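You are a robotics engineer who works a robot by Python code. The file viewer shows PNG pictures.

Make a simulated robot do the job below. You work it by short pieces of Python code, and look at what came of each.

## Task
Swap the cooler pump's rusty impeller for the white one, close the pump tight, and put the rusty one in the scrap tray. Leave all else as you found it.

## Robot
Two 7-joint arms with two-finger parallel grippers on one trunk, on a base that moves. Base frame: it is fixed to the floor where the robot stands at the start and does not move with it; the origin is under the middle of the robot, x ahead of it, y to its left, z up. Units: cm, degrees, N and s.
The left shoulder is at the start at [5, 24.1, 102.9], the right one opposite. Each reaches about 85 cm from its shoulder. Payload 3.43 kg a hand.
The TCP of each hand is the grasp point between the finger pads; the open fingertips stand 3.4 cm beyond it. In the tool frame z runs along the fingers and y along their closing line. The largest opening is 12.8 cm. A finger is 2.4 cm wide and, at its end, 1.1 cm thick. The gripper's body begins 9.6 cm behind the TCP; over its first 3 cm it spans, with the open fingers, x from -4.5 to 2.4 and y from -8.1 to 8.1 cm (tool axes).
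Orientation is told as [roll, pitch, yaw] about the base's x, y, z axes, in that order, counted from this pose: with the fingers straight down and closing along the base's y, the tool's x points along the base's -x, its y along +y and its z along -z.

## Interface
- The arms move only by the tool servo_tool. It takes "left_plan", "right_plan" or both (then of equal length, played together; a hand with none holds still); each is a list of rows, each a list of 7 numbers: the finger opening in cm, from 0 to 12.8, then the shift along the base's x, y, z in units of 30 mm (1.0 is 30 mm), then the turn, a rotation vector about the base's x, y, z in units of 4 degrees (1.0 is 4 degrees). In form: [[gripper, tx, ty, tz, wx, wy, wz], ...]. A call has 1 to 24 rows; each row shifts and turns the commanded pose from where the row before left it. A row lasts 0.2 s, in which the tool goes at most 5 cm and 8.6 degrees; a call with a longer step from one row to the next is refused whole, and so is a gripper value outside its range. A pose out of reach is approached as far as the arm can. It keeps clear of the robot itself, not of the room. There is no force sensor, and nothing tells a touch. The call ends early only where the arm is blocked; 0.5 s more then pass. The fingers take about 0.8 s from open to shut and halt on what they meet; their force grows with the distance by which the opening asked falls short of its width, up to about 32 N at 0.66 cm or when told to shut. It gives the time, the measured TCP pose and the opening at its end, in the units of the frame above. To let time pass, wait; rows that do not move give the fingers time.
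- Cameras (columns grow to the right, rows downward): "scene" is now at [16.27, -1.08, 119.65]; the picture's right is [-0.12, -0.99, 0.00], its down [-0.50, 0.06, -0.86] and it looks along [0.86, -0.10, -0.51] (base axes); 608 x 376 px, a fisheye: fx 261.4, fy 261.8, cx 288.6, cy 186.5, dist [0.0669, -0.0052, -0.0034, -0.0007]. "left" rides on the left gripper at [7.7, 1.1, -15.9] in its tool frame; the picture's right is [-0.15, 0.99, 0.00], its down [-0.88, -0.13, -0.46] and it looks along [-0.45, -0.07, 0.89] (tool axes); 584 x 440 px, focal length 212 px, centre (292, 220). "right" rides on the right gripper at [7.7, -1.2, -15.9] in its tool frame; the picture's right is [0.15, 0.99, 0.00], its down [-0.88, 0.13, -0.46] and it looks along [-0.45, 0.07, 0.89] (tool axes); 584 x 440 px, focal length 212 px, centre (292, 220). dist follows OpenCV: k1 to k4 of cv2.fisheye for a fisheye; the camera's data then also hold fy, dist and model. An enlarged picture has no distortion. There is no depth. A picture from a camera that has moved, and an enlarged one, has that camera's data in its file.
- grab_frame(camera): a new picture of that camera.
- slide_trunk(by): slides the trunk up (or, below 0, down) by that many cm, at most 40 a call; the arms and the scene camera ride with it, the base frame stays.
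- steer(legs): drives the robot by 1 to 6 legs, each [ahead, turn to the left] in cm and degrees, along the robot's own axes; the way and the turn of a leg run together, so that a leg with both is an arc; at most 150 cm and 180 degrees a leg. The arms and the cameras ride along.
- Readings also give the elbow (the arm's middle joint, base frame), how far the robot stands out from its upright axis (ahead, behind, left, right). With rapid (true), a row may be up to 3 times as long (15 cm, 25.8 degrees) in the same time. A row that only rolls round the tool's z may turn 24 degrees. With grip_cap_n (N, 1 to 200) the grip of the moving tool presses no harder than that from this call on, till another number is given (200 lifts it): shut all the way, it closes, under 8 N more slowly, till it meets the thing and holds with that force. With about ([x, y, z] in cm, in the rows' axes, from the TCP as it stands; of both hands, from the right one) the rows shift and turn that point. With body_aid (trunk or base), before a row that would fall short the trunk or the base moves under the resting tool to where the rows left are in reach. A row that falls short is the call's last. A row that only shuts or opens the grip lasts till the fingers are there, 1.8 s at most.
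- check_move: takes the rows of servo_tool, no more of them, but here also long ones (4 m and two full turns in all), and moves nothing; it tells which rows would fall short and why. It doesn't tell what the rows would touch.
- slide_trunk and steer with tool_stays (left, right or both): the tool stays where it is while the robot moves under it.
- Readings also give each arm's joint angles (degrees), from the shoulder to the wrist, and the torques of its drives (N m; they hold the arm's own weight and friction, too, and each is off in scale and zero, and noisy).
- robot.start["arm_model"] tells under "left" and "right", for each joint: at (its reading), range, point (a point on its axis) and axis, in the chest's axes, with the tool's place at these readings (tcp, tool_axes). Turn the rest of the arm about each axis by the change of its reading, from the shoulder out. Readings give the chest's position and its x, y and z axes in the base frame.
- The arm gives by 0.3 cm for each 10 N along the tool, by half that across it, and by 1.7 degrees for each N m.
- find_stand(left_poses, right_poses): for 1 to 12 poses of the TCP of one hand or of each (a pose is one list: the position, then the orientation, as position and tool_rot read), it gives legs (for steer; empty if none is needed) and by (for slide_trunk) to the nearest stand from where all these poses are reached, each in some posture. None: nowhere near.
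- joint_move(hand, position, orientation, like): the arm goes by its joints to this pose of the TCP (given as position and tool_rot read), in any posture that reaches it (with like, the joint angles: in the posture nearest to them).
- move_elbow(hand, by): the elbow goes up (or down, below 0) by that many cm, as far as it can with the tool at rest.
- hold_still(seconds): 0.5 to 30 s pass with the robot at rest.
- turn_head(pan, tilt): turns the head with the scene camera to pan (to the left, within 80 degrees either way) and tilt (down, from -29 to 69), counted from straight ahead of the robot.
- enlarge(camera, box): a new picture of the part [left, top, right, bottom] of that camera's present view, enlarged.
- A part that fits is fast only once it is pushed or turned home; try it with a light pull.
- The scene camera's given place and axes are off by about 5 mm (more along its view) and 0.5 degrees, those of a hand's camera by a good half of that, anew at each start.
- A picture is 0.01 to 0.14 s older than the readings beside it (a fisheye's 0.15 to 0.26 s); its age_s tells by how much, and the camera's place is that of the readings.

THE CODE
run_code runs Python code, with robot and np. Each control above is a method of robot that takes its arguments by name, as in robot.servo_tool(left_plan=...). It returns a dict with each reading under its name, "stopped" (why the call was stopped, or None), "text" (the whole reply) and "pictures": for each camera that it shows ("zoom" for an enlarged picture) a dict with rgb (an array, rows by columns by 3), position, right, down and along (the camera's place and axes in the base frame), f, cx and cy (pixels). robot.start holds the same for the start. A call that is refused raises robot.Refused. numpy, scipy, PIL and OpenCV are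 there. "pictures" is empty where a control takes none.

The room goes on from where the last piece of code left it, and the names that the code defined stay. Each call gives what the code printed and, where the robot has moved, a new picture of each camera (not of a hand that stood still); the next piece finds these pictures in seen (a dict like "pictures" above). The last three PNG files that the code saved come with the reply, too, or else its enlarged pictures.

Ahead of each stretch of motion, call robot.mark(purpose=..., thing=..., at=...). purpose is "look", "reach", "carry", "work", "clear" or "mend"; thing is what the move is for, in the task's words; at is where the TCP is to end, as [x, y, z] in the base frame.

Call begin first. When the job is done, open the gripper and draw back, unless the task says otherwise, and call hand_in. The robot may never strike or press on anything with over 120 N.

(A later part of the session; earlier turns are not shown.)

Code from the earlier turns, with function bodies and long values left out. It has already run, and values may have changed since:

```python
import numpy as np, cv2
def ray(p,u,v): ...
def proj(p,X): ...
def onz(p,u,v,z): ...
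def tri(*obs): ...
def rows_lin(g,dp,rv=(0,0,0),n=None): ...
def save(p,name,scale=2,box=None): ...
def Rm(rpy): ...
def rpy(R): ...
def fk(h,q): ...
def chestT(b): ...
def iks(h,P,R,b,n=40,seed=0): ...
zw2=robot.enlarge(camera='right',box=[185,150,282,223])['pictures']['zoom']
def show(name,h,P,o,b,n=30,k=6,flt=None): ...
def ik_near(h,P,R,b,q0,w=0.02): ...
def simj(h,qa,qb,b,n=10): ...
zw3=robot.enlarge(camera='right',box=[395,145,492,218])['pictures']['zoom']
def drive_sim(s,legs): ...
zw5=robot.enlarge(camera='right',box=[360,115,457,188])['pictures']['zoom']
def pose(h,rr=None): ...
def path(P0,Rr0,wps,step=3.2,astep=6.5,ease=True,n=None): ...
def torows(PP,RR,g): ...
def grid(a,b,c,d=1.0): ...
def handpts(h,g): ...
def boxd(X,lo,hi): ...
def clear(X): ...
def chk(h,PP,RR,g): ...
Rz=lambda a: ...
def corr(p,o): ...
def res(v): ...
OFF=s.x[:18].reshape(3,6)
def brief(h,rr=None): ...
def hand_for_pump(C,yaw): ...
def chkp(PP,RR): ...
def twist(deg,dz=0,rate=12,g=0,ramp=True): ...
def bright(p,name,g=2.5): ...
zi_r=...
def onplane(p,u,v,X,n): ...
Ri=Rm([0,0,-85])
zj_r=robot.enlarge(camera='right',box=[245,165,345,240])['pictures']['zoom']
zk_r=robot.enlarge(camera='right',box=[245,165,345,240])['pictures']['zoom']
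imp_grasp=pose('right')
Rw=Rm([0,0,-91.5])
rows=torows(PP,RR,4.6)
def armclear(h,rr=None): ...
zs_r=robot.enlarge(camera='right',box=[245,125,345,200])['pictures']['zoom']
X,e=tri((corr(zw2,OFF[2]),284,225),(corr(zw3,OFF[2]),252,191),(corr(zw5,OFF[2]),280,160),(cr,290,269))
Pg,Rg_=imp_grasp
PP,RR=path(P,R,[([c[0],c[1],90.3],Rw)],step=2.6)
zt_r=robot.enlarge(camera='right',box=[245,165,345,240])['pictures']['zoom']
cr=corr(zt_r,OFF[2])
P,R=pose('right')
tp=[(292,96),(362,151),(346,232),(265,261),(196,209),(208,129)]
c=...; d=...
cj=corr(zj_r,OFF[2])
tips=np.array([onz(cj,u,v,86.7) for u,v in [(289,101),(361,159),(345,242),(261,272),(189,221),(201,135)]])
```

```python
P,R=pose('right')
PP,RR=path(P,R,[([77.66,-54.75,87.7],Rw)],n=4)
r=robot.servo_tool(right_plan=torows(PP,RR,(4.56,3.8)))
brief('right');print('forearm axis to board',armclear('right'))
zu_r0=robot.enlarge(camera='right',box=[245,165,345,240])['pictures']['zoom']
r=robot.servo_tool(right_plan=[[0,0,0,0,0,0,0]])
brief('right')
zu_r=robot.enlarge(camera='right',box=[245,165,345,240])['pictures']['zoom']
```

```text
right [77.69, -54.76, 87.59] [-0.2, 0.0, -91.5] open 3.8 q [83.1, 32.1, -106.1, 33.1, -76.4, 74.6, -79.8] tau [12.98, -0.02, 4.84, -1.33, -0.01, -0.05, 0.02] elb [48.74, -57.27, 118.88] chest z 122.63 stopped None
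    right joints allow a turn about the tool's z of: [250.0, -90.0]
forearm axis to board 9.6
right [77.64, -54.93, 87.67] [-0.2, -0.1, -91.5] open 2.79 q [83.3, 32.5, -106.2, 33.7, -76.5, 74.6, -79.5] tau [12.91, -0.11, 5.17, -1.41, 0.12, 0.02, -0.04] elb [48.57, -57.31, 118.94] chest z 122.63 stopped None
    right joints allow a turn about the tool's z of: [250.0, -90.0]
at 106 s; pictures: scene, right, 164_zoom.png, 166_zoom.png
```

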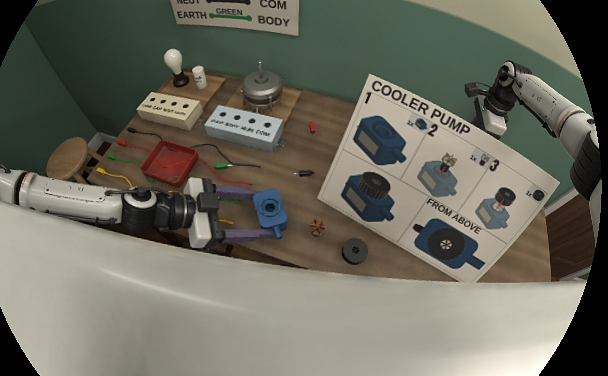

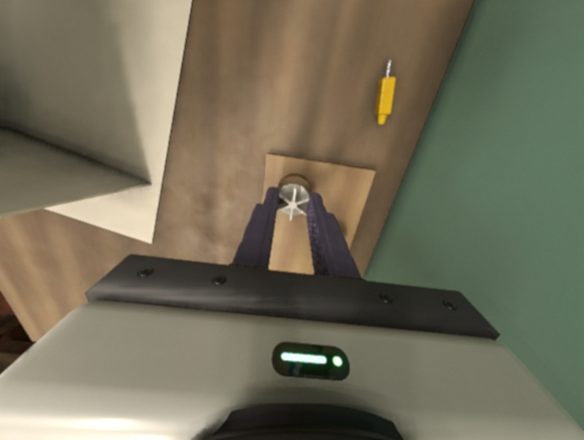

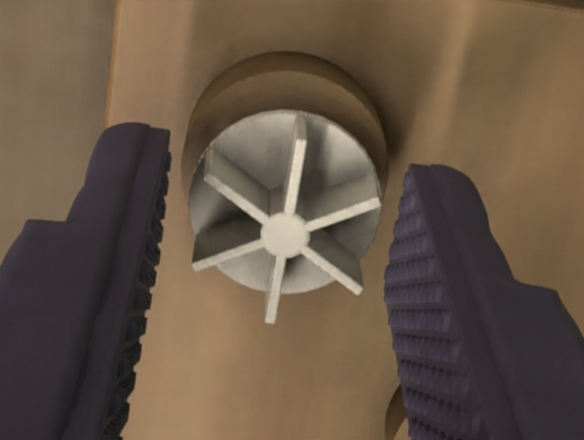

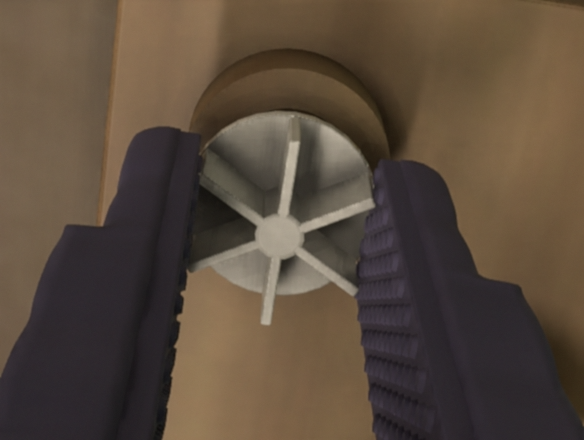

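```python
robot.mark(purpose='carry',thing='white impeller',at=[46.37,-9.95,89.3])
r=robot.servo_tool(right_plan=[[0,0,0,x/3,0,0,0] for x in (.25,.5,.7,.9,1.2,1.2)])
brief('right')
zv_r=robot.enlarge(camera='right',box=[245,150,345,225])['pictures']['zoom']
P,R=pose('right')
wps=[([77.2,-54.3,101],R),([73,-50,113],Rm([0,0,-90])),([63,-38,117.5],Rm([0,0,-88])),([52,-22,113],Rm([0,0,-86])),([47,-11.5,101],Ri),([46.37,-9.95,93.5],Ri)]
PP,RR=path(P,R,wps,step=4.0)
rows=torows(PP,RR,0)
print(len(rows),chk('right',PP,RR,2.8), min(clear(np.array([p-[0,0,7]]))['board'] for p in PP),max(np.linalg.norm(np.diff(PP,axis=0),axis=1)))
print(robot.check_move(right_plan=rows)['text'])
```

```text
right [77.64, -54.84, 92.44] [-0.2, -0.1, -91.4] open 2.79 q [88.7, 35.2, -106.1, 39.2, -77.4, 78.8, -76.9] tau [13.49, 0.08, 5.55, -1.12, -0.1, 0.01, 0.07] elb [48.38, -58.95, 121.47] chest z 122.63 stopped None
    right joints allow a turn about the tool's z of: [250.0, -90.0]
25 {'board': (7.1, 10), 'table': (9.0, 0), 'wall': (4.3, 0), 'box': (15.0, 25), 'motor': (22.3, 25), 'shaft': (30.1, 25), 'red': (25.6, 25), 'black': (12.6, 25), 'tray': (23.6, 25)} 3.9886685852953976 3.9087795237377203
Traceback (most recent call last):
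  File "code55", line 10, in <module>
    print(robot.check_move(right_plan=rows)['text'])
          ~~~~~~~~~~~~~~~~^^^^^^^^^^^^^^^^^
Refused: the rows must be a list of 1 to 24 entries
at 107 s; pictures: scene, right, 169_zoom.png
```

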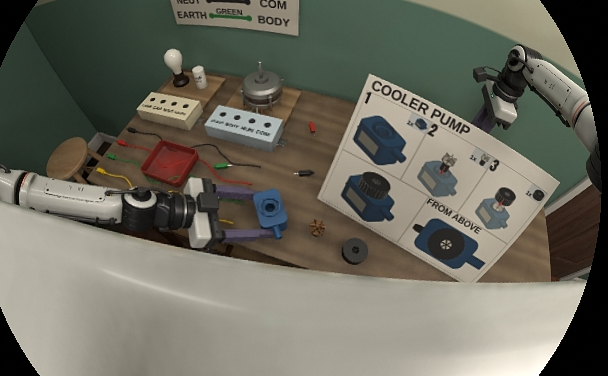

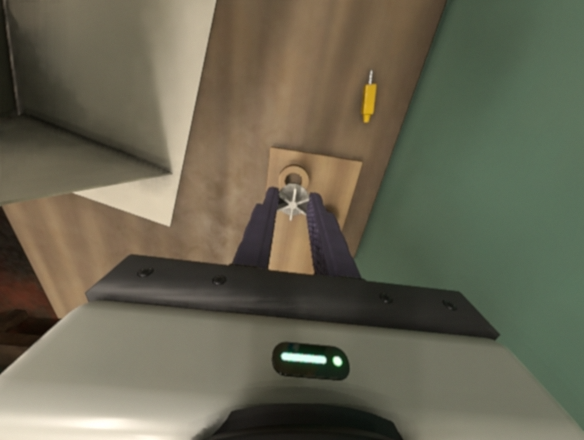

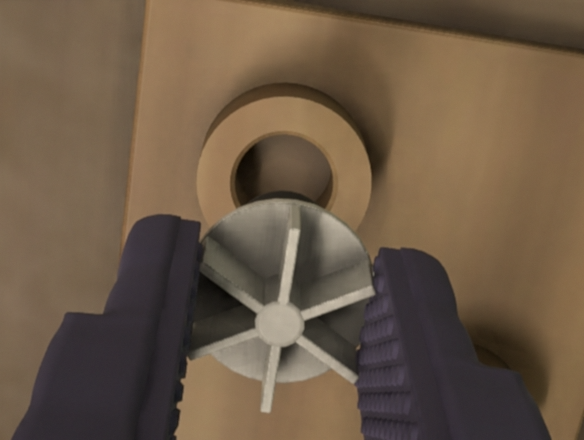

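```python
PP,RR=path(P,R,wps,step=4.0,n=24)
rows=torows(PP,RR,0)
t=robot.check_move(right_plan=rows)['text'];print(t)
if t.startswith('every'):
    r=robot.servo_tool(right_plan=rows)
    brief('right');brief('left')
    zw_l=robot.enlarge(camera='left',box=[255,212,345,279])['pictures']['zoom']
    zw_r=robot.enlarge(camera='right',box=[245,150,345,225])['pictures']['zoom']
    bright(zw_l,'a.png');bright(zw_r,'b.png',1.6)
```

```text
every row is in reach
right [46.34, -9.88, 93.43] [0.0, 0.1, -85.2] open 2.79 q [101.4, -4.9, -111.8, 90.5, -78.0, 67.6, 4.8] tau [10.54, 1.06, 8.22, -1.04, -0.13, -0.19, 0.09] elb [49.28, -37.54, 127.67] chest z 122.69 stopped None
    right joints allow a turn about the tool's z of: [170.0, -170.0]
left [44.43, -7.18, 84.22] [-0.2, -54.7, -55.3] open 8.36 q [62.9, 64.6, -115.1, 120.9, -18.4, -6.6, 71.4] tau [8.71, 3.18, 5.89, 4.37, -0.19, 0.69, 0.02] elb [20.86, 29.7, 115.2] chest z 122.69 stopped None
    right joints allow a turn about the tool's z of: [170.0, -170.0]
at 113 s; pictures: scene, right, a.png, b.png
```

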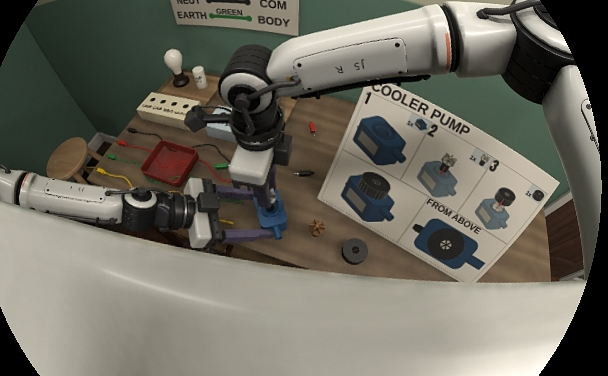

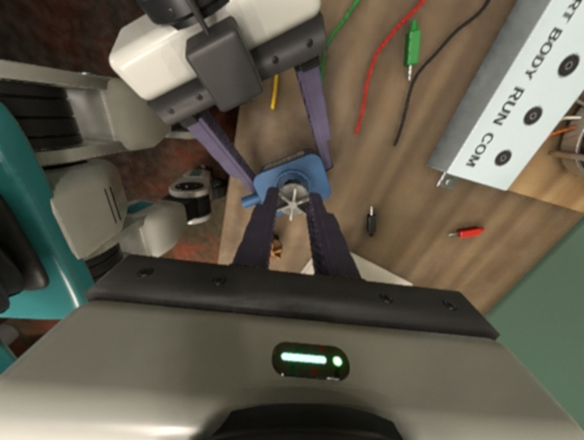

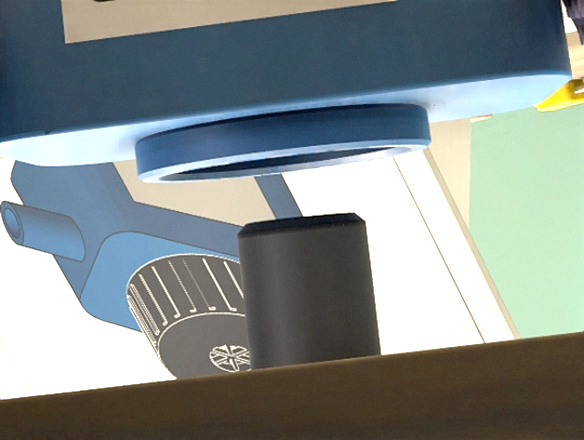

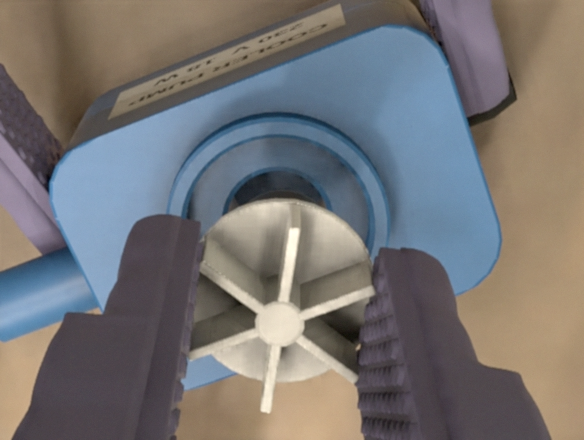

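```python
P,R=pose('right')
cr=corr(zw_r,OFF[2])
def fitc(X):
    A=np.c_[2*X[:,:2],np.ones(len(X))];s=np.linalg.lstsq(A,(X[:,:2]**2).sum(1),rcond=None)[0];return s[:2],np.sqrt(s[2]+s[:2]@s[:2])
save(dict(rgb=(255*np.clip(zw_r['rgb']/255*1.6,0,1)**.8).astype('uint8')),'a.png',3,(140,90,420,300))
for pts,z in [([(188,215),(195,183),(215,157),(245,140),(278,135),(310,141),(340,158),(362,186),(371,215)],85.7)]:
    X=np.array([onz(cr,u,v,z) for u,v in pts]);c,rad=fitc(X);print(c,rad,R.T@(np.r_[c,z]-P))
print('hub',R.T@(onz(cr,280,324,P[2]-2.6)-P))
```

```text
[46.36 -9.96] 1.8219282118121642 [-0.09  0.01  7.73]
hub [-0.    0.01  2.6 ]
at 113 s; pictures: a.png
```

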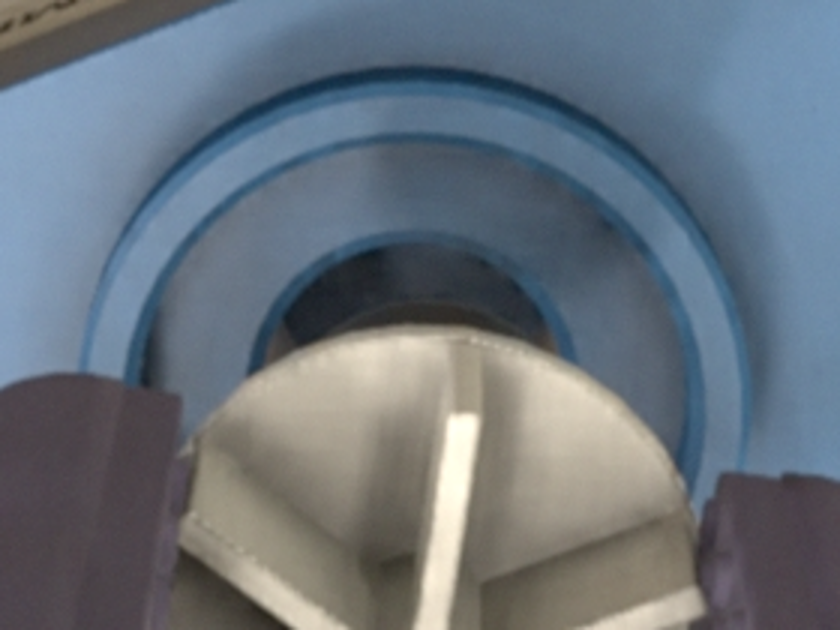

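```python
P,R=pose('right')
PP,RR=path(P,R,[([46.32,-9.99,92.5],Ri),([46.32,-9.99,91.07],Ri)],n=6)
r=robot.servo_tool(right_plan=torows(PP,RR,0))
brief('right');brief('left')
zx_l=robot.enlarge(camera='left',box=[255,212,345,279])['pictures']['zoom']
zx_r=robot.enlarge(camera='right',box=[245,165,345,240])['pictures']['zoom']
bright(zx_l,'a.png');bright(zx_r,'b.png',1.6)
```

```text
right [46.38, -9.9, 91.02] [0.0, 0.1, -85.2] open 2.79 q [99.6, -5.7, -114.6, 89.8, -79.4, 64.9, 5.0] tau [10.1, 0.24, 7.78, -1.44, -0.21, -0.14, -0.05] elb [49.23, -37.38, 127.13] chest z 122.74 stopped None
    right joints allow a turn about the tool's z of: [170.0, -170.0]
left [44.43, -7.19, 84.22] [-0.2, -54.6, -55.3] open 8.36 q [62.5, 64.5, -114.8, 120.7, -18.5, -6.5, 71.5] tau [9.03, 2.87, 5.71, 4.86, -0.18, 0.73, -0.02] elb [20.8, 29.51, 115.12] chest z 122.74 stopped None
    right joints allow a turn about the tool's z of: [170.0, -170.0]
at 114 s; pictures: scene, right, a.png, b.png
```

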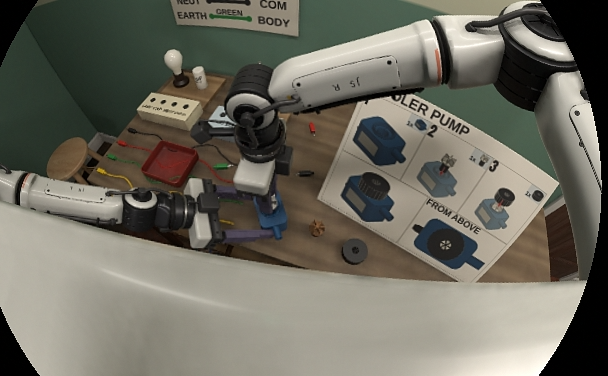

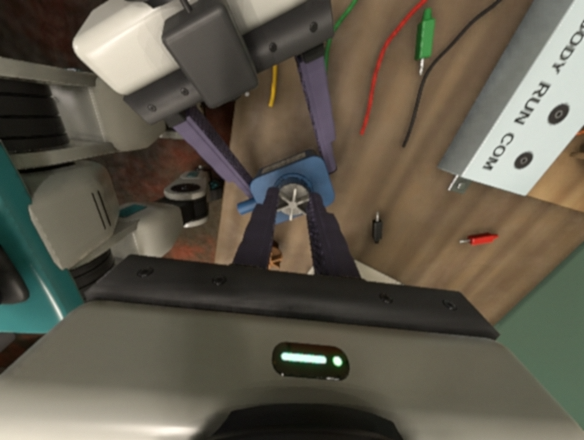

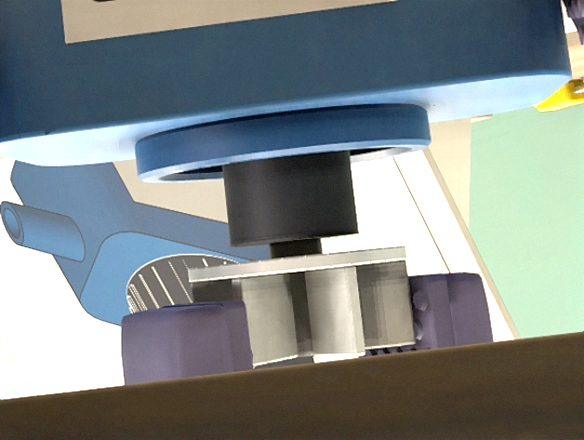

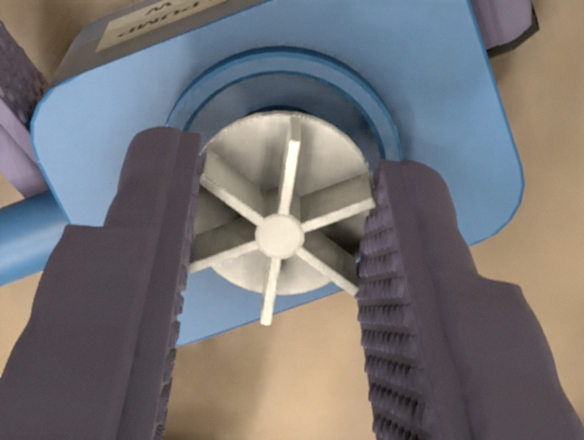

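```python
robot.mark(purpose='work',thing='white impeller',at=[46.35,-9.95,89.2])
r=robot.servo_tool(right_plan=[[0,0,0,-x/3,0,0,0] for x in (.4,.55,.5,.35,.25,.15)])
brief('right');brief('left')
zy_l=robot.enlarge(camera='left',box=[255,212,345,279])['pictures']['zoom']
zy_r=robot.enlarge(camera='right',box=[245,165,345,240])['pictures']['zoom']
bright(zy_l,'a.png');bright(zy_r,'b.png',1.6)
```

```text
right [46.45, -10.11, 88.96] [-0.1, 0.2, -85.2] open 2.79 q [97.3, -6.3, -116.2, 88.7, -81.1, 63.3, 5.1] tau [9.12, 1.01, 5.67, -1.06, -0.56, 0.1, -0.04] elb [49.3, -36.86, 125.62] chest z 122.74 stopped None
    right joints allow a turn about the tool's z of: [170.0, -170.0]
left [44.63, -7.09, 83.95] [-0.1, -54.5, -55.2] open 8.36 q [62.7, 64.3, -115.1, 120.6, -18.4, -6.8, 71.5] tau [10.71, 1.85, 6.49, 6.0, -0.17, 1.22, -0.01] elb [21.05, 29.71, 115.04] chest z 122.74 stopped None
    right joints allow a turn about the tool's z of: [170.0, -170.0]
at 115 s; pictures: scene, right, a.png, b.png
```

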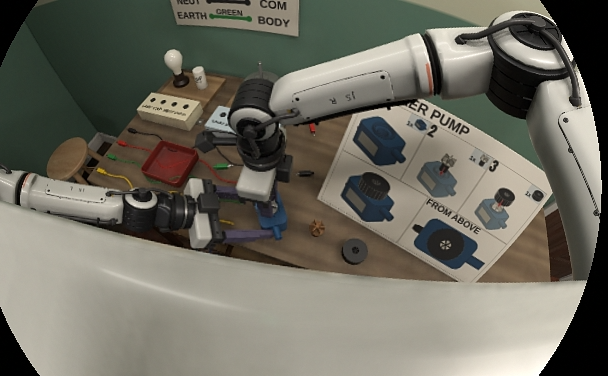

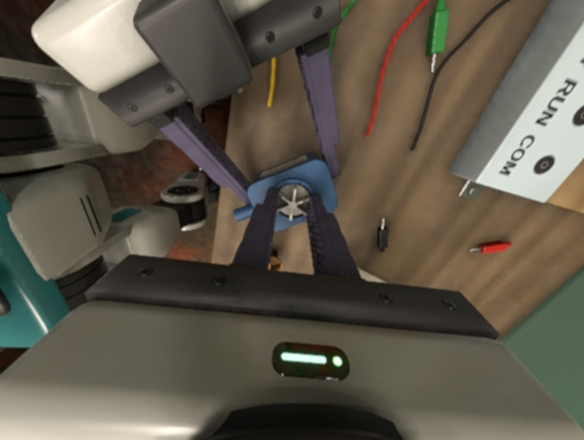

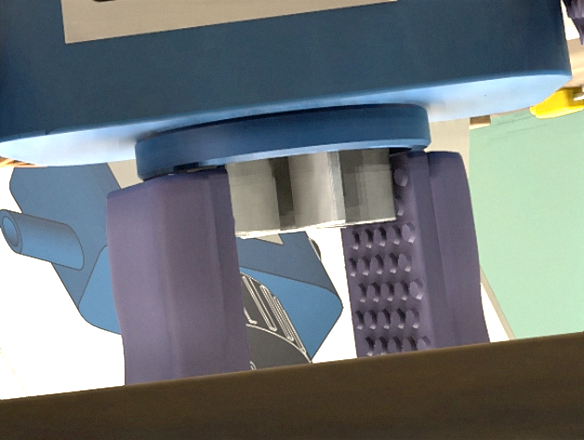

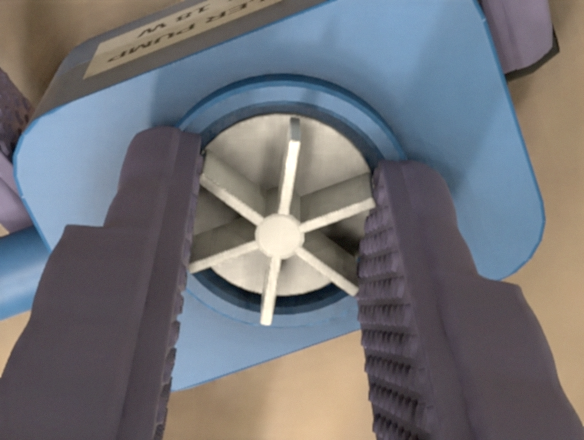

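```python
robot.mark(purpose='clear',thing='white impeller',at=[46.4,-10,92.5])
r=robot.servo_tool(right_plan=[[2.9,0,0,.03,0,0,0],[4.0,0,0,0,0,0,0],[5.0,0,0,0,0,0,0]])
brief('right')
P,R=pose('right')
capP=np.array([43.55,-30.0])
Rk=Rm([0,0,0])
wps=[([46.4,-10.1,92.3],Rm([0,0,-83])),([45.6,-17,94.5],Rm([0,0,-52])),([43.9,-27.5,92.5],Rm([0,0,-12])),([*capP,87.6],Rk)]
PP,RR=path(P,R,wps,step=3.0,astep=7.6)
rows=torows(PP,RR,(5.0,7.2))
for x in rows[len(rows)//2:]: x[0]=7.2
print(len(rows),chk('right',PP,RR,7.2))
t=robot.check_move(right_plan=rows)['text'];print(t)
if t.startswith('every'):
    robot.mark(purpose='reach',thing='pump cap',at=[43.55,-30,83.8])
    r=robot.servo_tool(right_plan=rows)
    brief('right');brief('left')
    zz_r=robot.enlarge(camera='right',box=[235,145,355,235])['pictures']['zoom']
    zz_l=robot.enlarge(camera='left',box=[255,212,345,279])['pictures']['zoom']
    zz_s=robot.enlarge(camera='scene',box=[245,185,300,240])['pictures']['zoom']
```

```text
right [46.55, -10.16, 88.99] [0.4, 0.5, -85.3] open 4.96 q [97.5, -6.1, -116.4, 88.9, -81.6, 62.9, 5.5] tau [8.87, -0.81, 6.59, 0.51, 0.68, -0.18, 0.09] elb [49.2, -37.24, 125.87] chest z 122.74 stopped None
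    right joints allow a turn about the tool's z of: [170.0, -170.0]
16 {'board': (5.4, 16), 'table': (4.2, 16), 'wall': (34.9, 4), 'box': (11.8, 0), 'motor': (20.2, 0), 'shaft': (29.8, 0), 'red': (22.1, 0), 'black': (7.9, 0), 'tray': (22.7, 0)}
every row is in reach
right [43.37, -30.04, 87.5] [-0.4, -0.2, 0.3] open 7.23 q [100.7, 26.7, -125.8, 126.5, -101.3, 59.9, -71.6] tau [8.9, -0.72, 6.72, 0.52, -0.01, -0.01, 0.08] elb [49.84, -54.91, 126.5] chest z 122.47 stopped None
    right joints allow a turn about the tool's z of: [250.0, -100.0]
left [44.43, -7.2, 84.18] [-0.3, -54.7, -55.3] open 8.36 q [63.5, 64.7, -115.6, 121.1, -18.1, -6.7, 71.4] tau [8.9, 2.31, 5.89, 4.7, -0.18, 0.66, -0.03] elb [21.2, 29.82, 115.1] chest z 122.47 stopped None
    right joints allow a turn about the tool's z of: [250.0, -100.0]
at 121 s; pictures: scene, right, 187_zoom.png, 188_zoom.png, 189_zoom.png
```

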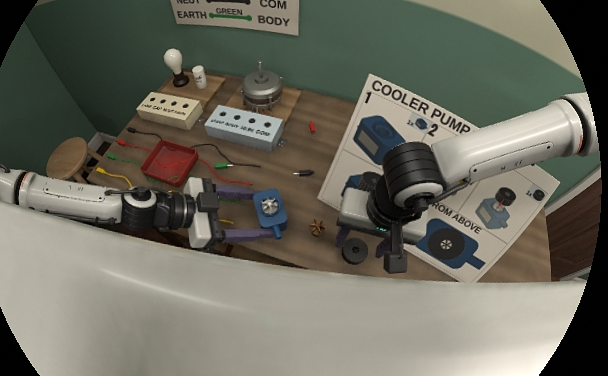

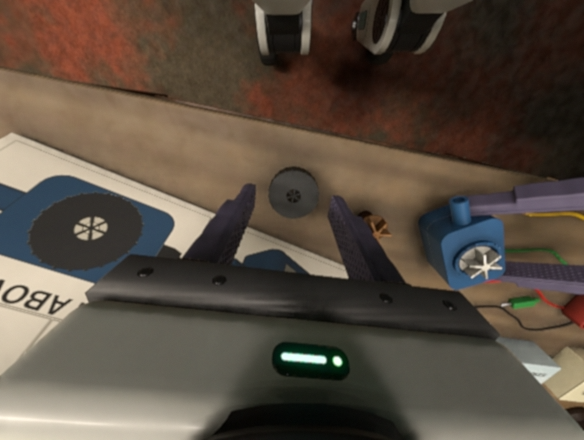

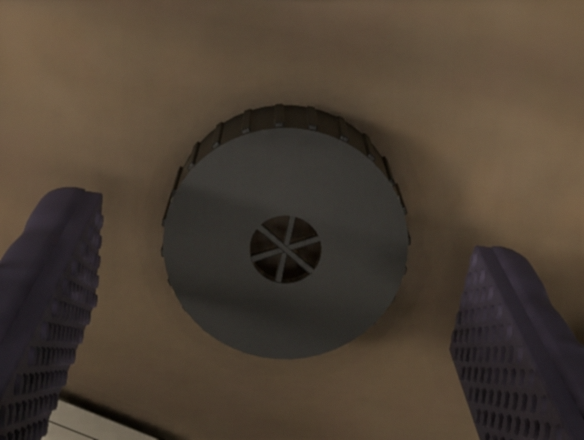

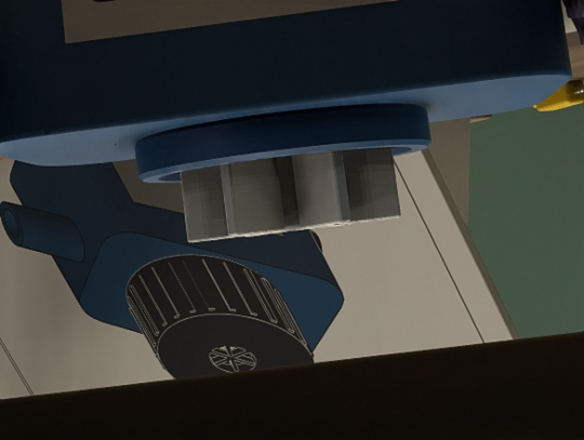

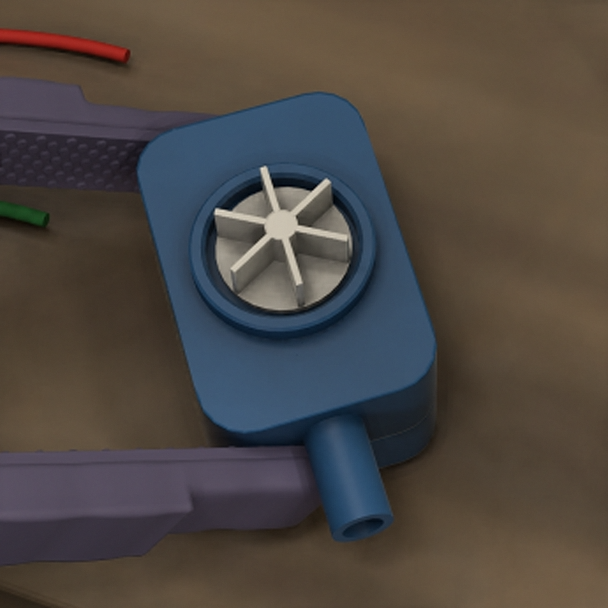

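```python
P,R=pose('right')
cc=onz(corr(zz_r,OFF[2]),286,249,81.95);print(cc)
cR=corr(zi_r,OFF[2]);Pc=np.array([43.48,-30.05,84.89]);Rcc=Rm([-0.3,-0.2,-75.2])
held=Rcc.T@(onz(cR,283,211,84.89-1.85)-Pc);print('held',held)
tgt=np.r_[cc[:2]-(Rk@held)[:2]*0.5,83.85];print(tgt)
PP,RR=path(P,R,[(tgt,Rk)],n=5)
r=robot.servo_tool(right_plan=torows(PP,RR,(7.2,6.6)))
brief('right')
r=robot.servo_tool(right_plan=[[0,0,0,0,0,0,0]])
brief('right')
z_c1=robot.enlarge(camera='right',box=[235,165,355,255])['pictures']['zoom']
```

```text
[ 43.51 -29.94  81.95]
held [-0.1  -0.06  1.85]
[ 43.46 -29.91  83.85]
right [43.4, -29.86, 83.93] [0.1, -0.1, -0.2] open 6.63 q [95.5, 25.3, -128.1, 123.0, -107.1, 57.7, -70.0] tau [9.03, -0.24, 6.69, 1.03, -0.03, -0.08, 0.03] elb [50.06, -54.19, 123.85] chest z 122.46 stopped None
    right joints allow a turn about the tool's z of: [280.0, -110.0]
right [43.45, -29.85, 83.91] [0.0, -0.1, -0.2] open 5.26 q [95.5, 25.3, -128.1, 122.9, -106.9, 57.7, -70.1] tau [9.08, -0.53, 6.54, 0.85, -0.08, -0.05, 0.03] elb [50.06, -54.19, 123.85] chest z 122.46 stopped None
    right joints allow a turn about the tool's z of: [280.0, -110.0]
at 124 s; pictures: scene, right, 193_zoom.png
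```

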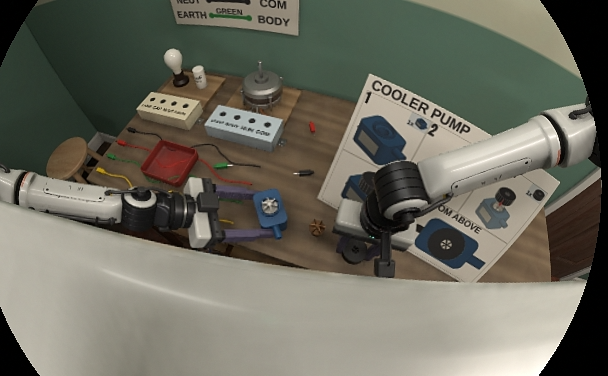

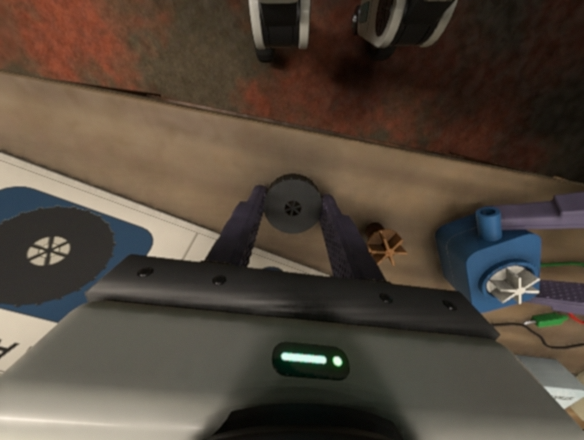

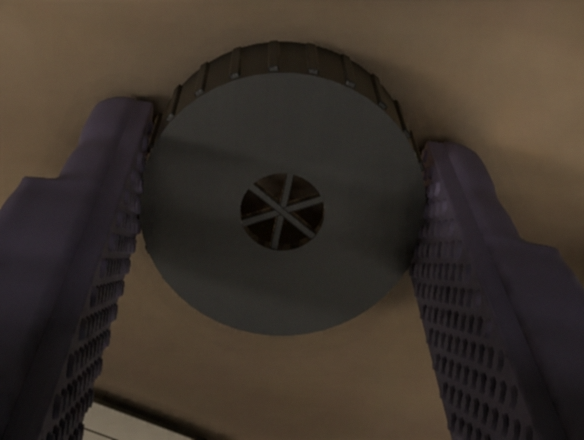

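```python
AX3=np.array([46.36,-10.0])
P,R=pose('right')
Rs=Rm([0,0,80])
wps=[([43.5,-29.6,87.5],Rm([0,0,3])),([44.4,-24,92.2],Rm([0,0,28])),([46.1,-13,93.3],Rm([0,0,67])),([*AX3,91.0],Rs)]
PP,RR=path(P,R,wps,step=3.0,astep=7.6)
rows=torows(PP,RR,0)
print(len(rows),chk('right',PP,RR,5.3))
t=robot.check_move(right_plan=rows)['text'];print(t)
if t.startswith('every'):
    robot.mark(purpose='carry',thing='pump cap',at=[46.36,-10.0,89.4])
    r=robot.servo_tool(right_plan=rows)
    brief('right');brief('left')
    z_c2=robot.enlarge(camera='left',box=[255,212,345,279])['pictures']['zoom']
    z_c3=robot.enlarge(camera='right',box=[235,145,355,235])['pictures']['zoom']
    bright(z_c2,'a.png');bright(z_c3,'b.png',1.6)
```

```text
15 {'board': (4.5, 0), 'table': (0.5, 0), 'wall': (34.9, 13), 'box': (13.2, 15), 'motor': (20.3, 15), 'shaft': (29.1, 15), 'red': (23.6, 15), 'black': (10.2, 15), 'tray': (22.9, 15)}
every row is in reach
right [46.39, -10.04, 90.92] [0.0, -0.2, 80.3] open 5.26 q [96.8, -4.5, -111.6, 89.9, -82.6, 67.8, -159.8] tau [10.12, 0.11, 8.36, -0.85, 0.08, 0.06, -0.02] elb [49.6, -37.96, 125.62] chest z 122.63 stopped None
    right joints allow a turn about the tool's z of: [280.0, -10.0]
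left [44.43, -7.21, 84.16] [-0.3, -54.7, -55.3] open 8.36 q [63.3, 64.6, -115.4, 121.0, -18.2, -6.6, 71.4] tau [9.6, 2.49, 5.9, 4.99, -0.19, 0.67, -0.04] elb [21.2, 29.82, 115.1] chest z 122.63 stopped None
    right joints allow a turn about the tool's z of: [280.0, -10.0]
at 128 s; pictures: scene, right, a.png, b.png
```

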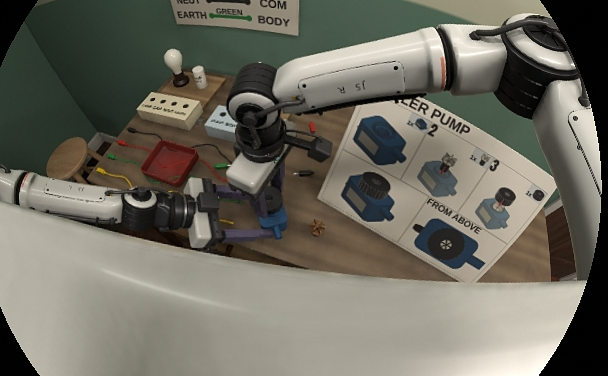

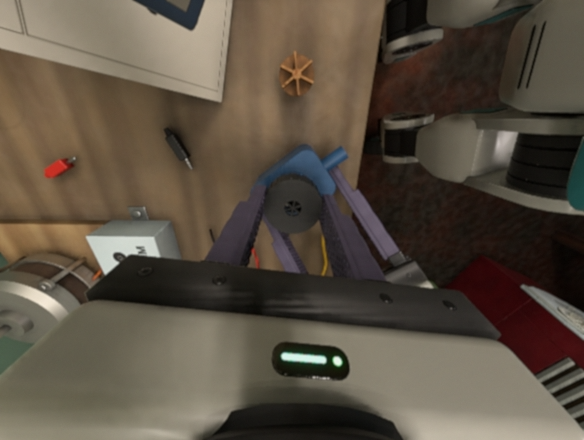

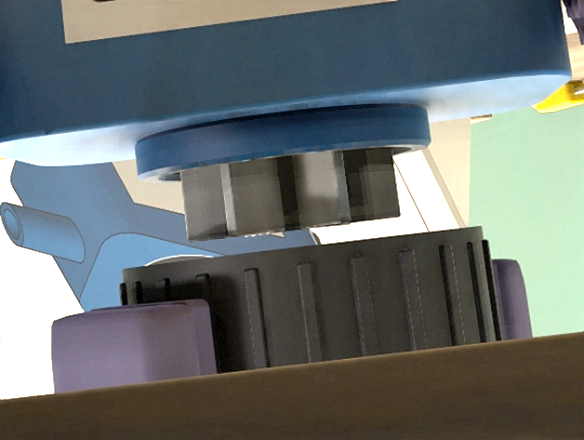

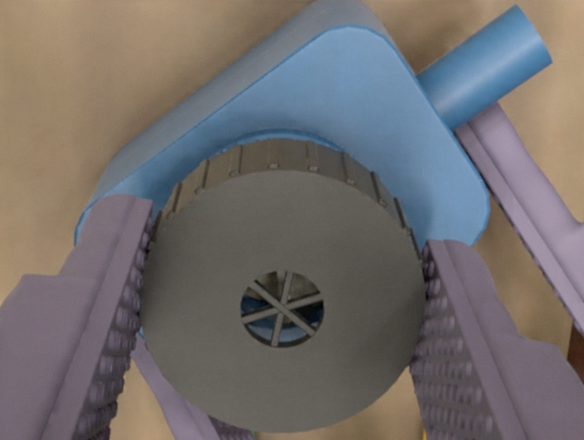

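```python
P,R=pose('right')
PP,RR=path(P,R,[([46.33,-10.06,90.2],Rs),([46.33,-10.06,89.25],Rs)],n=5)
r=robot.servo_tool(right_plan=torows(PP,RR,0))
brief('right');brief('left')
z_d1=robot.enlarge(camera='left',box=[255,212,345,279])['pictures']['zoom']
bright(z_d1,'a.png')
```

```text
right [46.36, -10.12, 89.4] [0.1, -0.1, 79.6] open 5.25 q [95.3, -4.8, -112.9, 89.2, -83.9, 66.7, -159.2] tau [9.45, -0.06, 7.96, -1.14, -0.21, -0.47, -0.03] elb [49.51, -37.61, 124.47] chest z 122.63 stopped None
    right joints allow a turn about the tool's z of: [300.0, -10.0]
left [44.49, -7.13, 83.97] [-0.5, -54.6, -55.0] open 8.36 q [63.1, 64.6, -115.3, 120.9, -18.2, -6.5, 71.5] tau [10.66, 0.8, 6.43, 6.71, -0.3, 1.23, -0.15] elb [20.87, 30.06, 115.33] chest z 122.63 stopped None
    right joints allow a turn about the tool's z of: [300.0, -10.0]
at 129 s; pictures: scene, right, a.png
```

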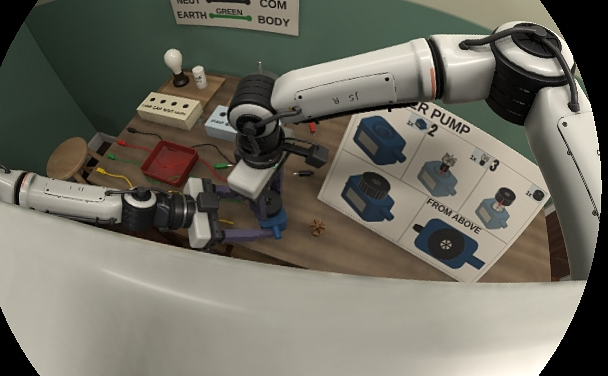

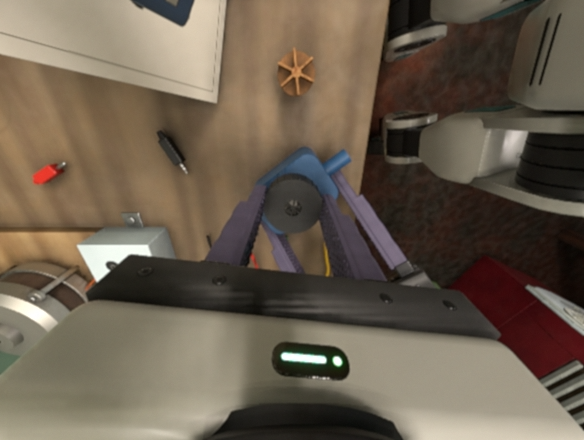

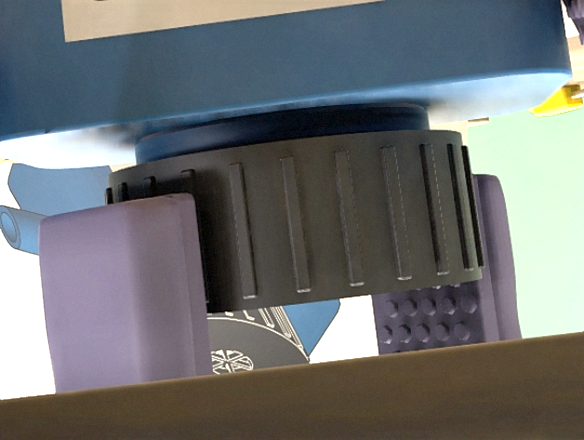

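```python
robot.mark(purpose='work',thing='pump cap',at=[46.36,-10.06,88.9])
r=robot.servo_tool(right_plan=twist(-328,-0.18,rate=15))
brief('right');brief('left')
z_d2=robot.enlarge(camera='left',box=[255,212,345,279])['pictures']['zoom']
z_d2r=robot.enlarge(camera='right',box=[235,165,355,255])['pictures']['zoom']
bright(z_d2,'a.png');bright(z_d2r,'b.png',1.6)
```

```text
right [46.38, -9.99, 89.37] [0.1, 0.3, 111.6] open 5.26 q [106.4, -11.5, -124.9, 88.5, -68.9, 54.3, 165.2] tau [8.83, 0.38, 7.27, -2.01, -0.07, -0.65, -0.02] elb [47.45, -34.5, 130.07] chest z 122.61 stopped None
    right joints allow a turn about the tool's z of: [10.0, -340.0]
left [44.48, -7.11, 84.01] [0.0, -54.8, -55.4] open 8.36 q [62.6, 64.8, -114.8, 120.9, -18.6, -6.5, 71.4] tau [9.76, 1.26, 7.9, 6.73, -0.31, 1.3, 0.12] elb [20.5, 29.92, 114.95] chest z 122.61 stopped None
    right joints allow a turn about the tool's z of: [10.0, -340.0]
at 134 s; pictures: scene, right, a.png, b.png
```

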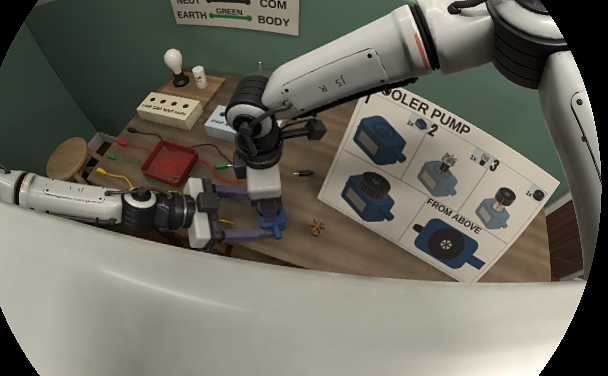

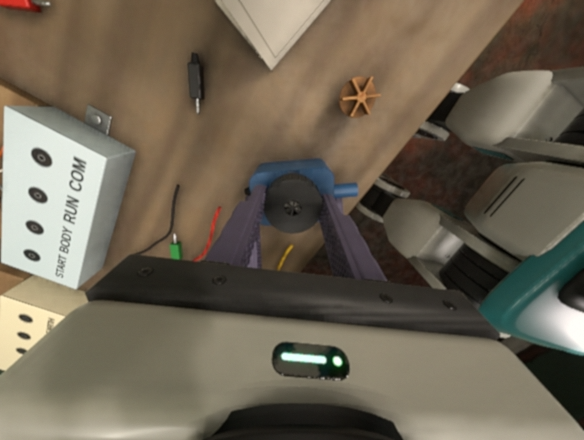

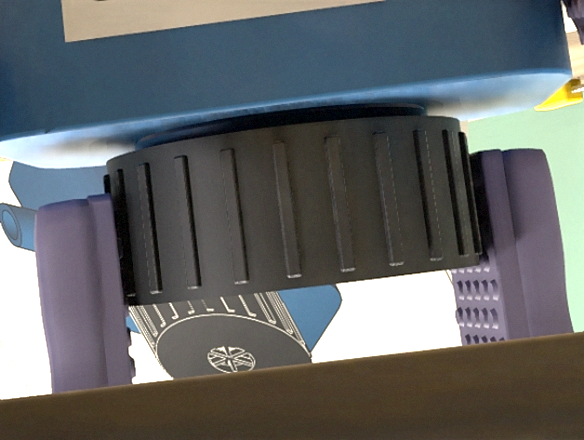

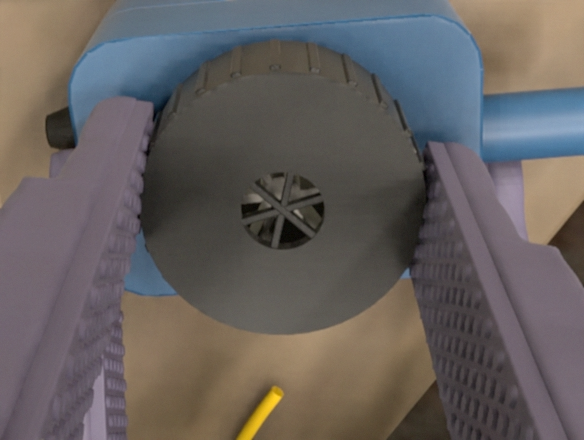

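```python
r=robot.servo_tool(right_plan=[[0,0,0,.085,0,0,0],[6.7,0,0,0,0,0,0],[6.7,0,0,0,0,0,0]])
brief('right')
assert r['right_opening']>6.3
r=robot.servo_tool(right_plan=twist(328,0,rate=22,g=6.7))
r=robot.servo_tool(right_plan=[[0,0,0,0,0,0,0]])
brief('right');brief('left')
z_d3r=robot.enlarge(camera='right',box=[235,165,355,255])['pictures']['zoom']
r=robot.servo_tool(right_plan=twist(-328,-0.22,rate=15))
brief('right');brief('left')
z_d4=robot.enlarge(camera='left',box=[255,212,345,279])['pictures']['zoom']
z_d4r=robot.enlarge(camera='right',box=[235,165,355,255])['pictures']['zoom']
bright(z_d4,'a.png');bright(z_d3r,'b.png',1.6);bright(z_d4r,'c.png',1.6)
```

```text
right [46.27, -9.77, 89.42] [0.1, 0.4, 112.0] open 6.67 q [106.4, -11.6, -124.7, 88.5, -68.8, 54.5, 164.8] tau [9.99, 1.35, 6.76, -1.53, -0.16, -0.09, -0.03] elb [47.28, -34.34, 130.26] chest z 122.61 stopped None
    right joints allow a turn about the tool's z of: [10.0, -340.0]
right [46.4, -10.01, 89.39] [0.2, 0.0, 79.9] open 5.3 q [93.1, -4.1, -110.2, 88.8, -86.0, 69.6, -159.5] tau [10.12, -0.11, 8.32, -0.52, 0.05, -0.08, 0.03] elb [49.6, -37.83, 123.38] chest z 122.29 stopped None
    right joints allow a turn about the tool's z of: [340.0, -10.0]
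left [44.48, -7.19, 84.07] [-0.3, -54.6, -55.3] open 8.36 q [64.5, 64.8, -116.3, 121.6, -17.7, -6.8, 71.3] tau [9.84, 2.1, 5.91, 4.71, -0.16, 0.67, -0.02] elb [21.04, 29.8, 114.97] chest z 122.29 stopped None
    right joints allow a turn about the tool's z of: [340.0, -10.0]
right [46.36, -9.94, 89.18] [0.2, 0.1, 111.9] open 5.3 q [105.8, -11.0, -124.3, 88.6, -69.6, 54.8, 165.3] tau [10.45, 0.78, 6.77, -1.8, -0.35, -0.28, 0.09] elb [47.69, -34.93, 129.62] chest z 122.65 stopped None
    right joints allow a turn about the tool's z of: [10.0, -340.0]
left [44.5, -7.2, 84.09] [0.3, -54.7, -55.7] open 8.36 q [63.4, 64.7, -115.4, 121.2, -18.3, -6.7, 71.3] tau [9.24, 2.61, 5.96, 5.44, -0.06, 0.81, 0.04] elb [21.17, 29.74, 114.78] chest z 122.65 stopped None
    right joints allow a turn about the tool's z of: [10.0, -340.0]
at 145 s; pictures: scene, a.png, b.png, c.png
```

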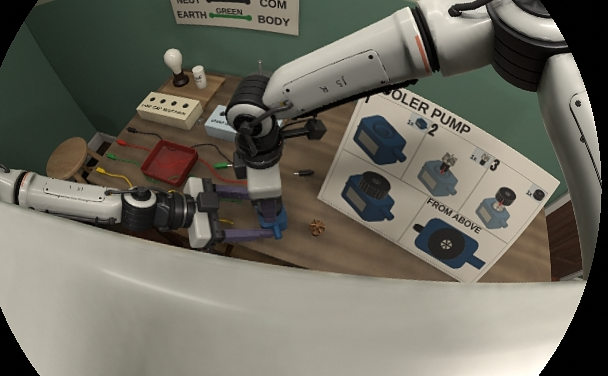

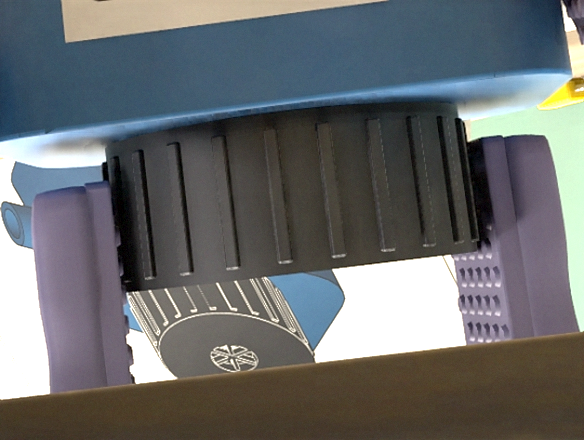

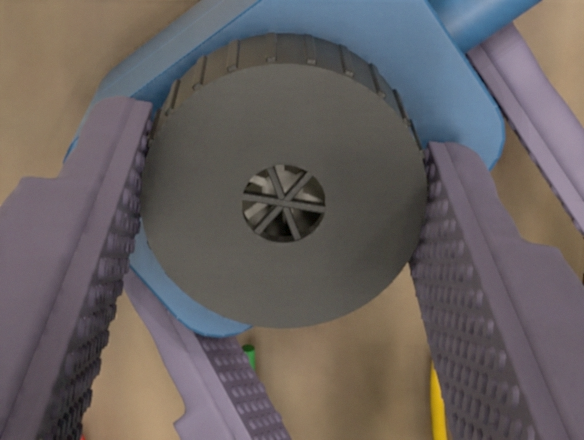

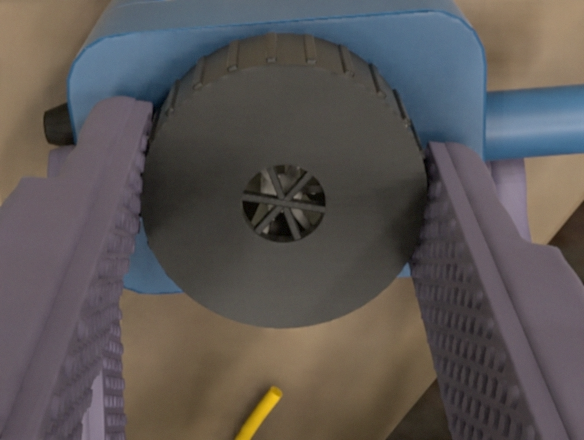

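```python
r=robot.servo_tool(right_plan=[[6.7,0,0,0,0,0,0],[6.7,0,0,0,0,0,0],[6.7,0,0,0,0,0,0]])
assert r['right_opening']>6.3
r=robot.servo_tool(right_plan=twist(150,-0.17,rate=22,g=6.7))
r=robot.servo_tool(right_plan=[[0,0,0,0,0,0,0]])
brief('right');brief('left')
y0=r['right_tool_rot'][2]
z_e0=robot.enlarge(camera='right',box=[235,165,355,255])['pictures']['zoom']
r=robot.servo_tool(right_plan=twist(-52,-0.03,rate=9))
cmd=52
def rep(): print(cmd,'turned',round((y0-r['right_tool_rot'][2])%360,1),'tau7',r['right_joint torques'][6],'left',r['left_tool_rot'],r['left_opening'],r['left_joint torques'][4:],r['right_opening'])
rep()
while cmd<84 and abs(r['right_joint torques'][6])<0.7:
    r=robot.servo_tool(right_plan=twist(-6,0,rate=3,ramp=False));cmd+=6;rep()
z_e1=robot.enlarge(camera='right',box=[235,165,355,255])['pictures']['zoom']
z_e2=robot.enlarge(camera='left',box=[255,212,345,279])['pictures']['zoom']
bright(z_e2,'a.png');bright(z_e0,'b.png',1.6);bright(z_e1,'c.png',1.6)
```

```text
right [46.44, -9.98, 89.11] [0.1, 0.0, -97.7] open 5.28 q [96.5, -5.9, -114.7, 88.7, -82.3, 65.0, 18.1] tau [10.26, 0.15, 8.07, -0.84, -0.02, -0.13, 0.04] elb [49.34, -37.6, 124.94] chest z 122.65 stopped None
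    right joints allow a turn about the tool's z of: [160.0, -190.0]
left [44.49, -7.18, 84.07] [-0.2, -54.7, -55.3] open 8.36 q [63.8, 64.7, -115.8, 121.2, -18.0, -6.7, 71.4] tau [9.38, 2.3, 6.19, 4.78, -0.2, 0.73, -0.01] elb [21.08, 29.58, 115.25] chest z 122.65 stopped None
    right joints allow a turn about the tool's z of: [160.0, -190.0]
52 turned 51.9 tau7 0.28 left [-0.2, -54.8, -55.4] 8.36 [-0.12, 0.69, 0.08] 5.28
58 turned 57.9 tau7 0.33 left [-0.2, -54.9, -55.8] 8.36 [0.02, 0.54, 0.12] 5.28
64 turned 63.7 tau7 0.34 left [-0.1, -54.9, -55.7] 8.36 [0.02, 0.46, 0.14] 5.28
70 turned 68.9 tau7 1.02 left [0.0, -54.9, -56.8] 8.36 [0.31, 0.1, 0.49] 5.29
at 153 s; pictures: scene, right, a.png, b.png, c.png
```

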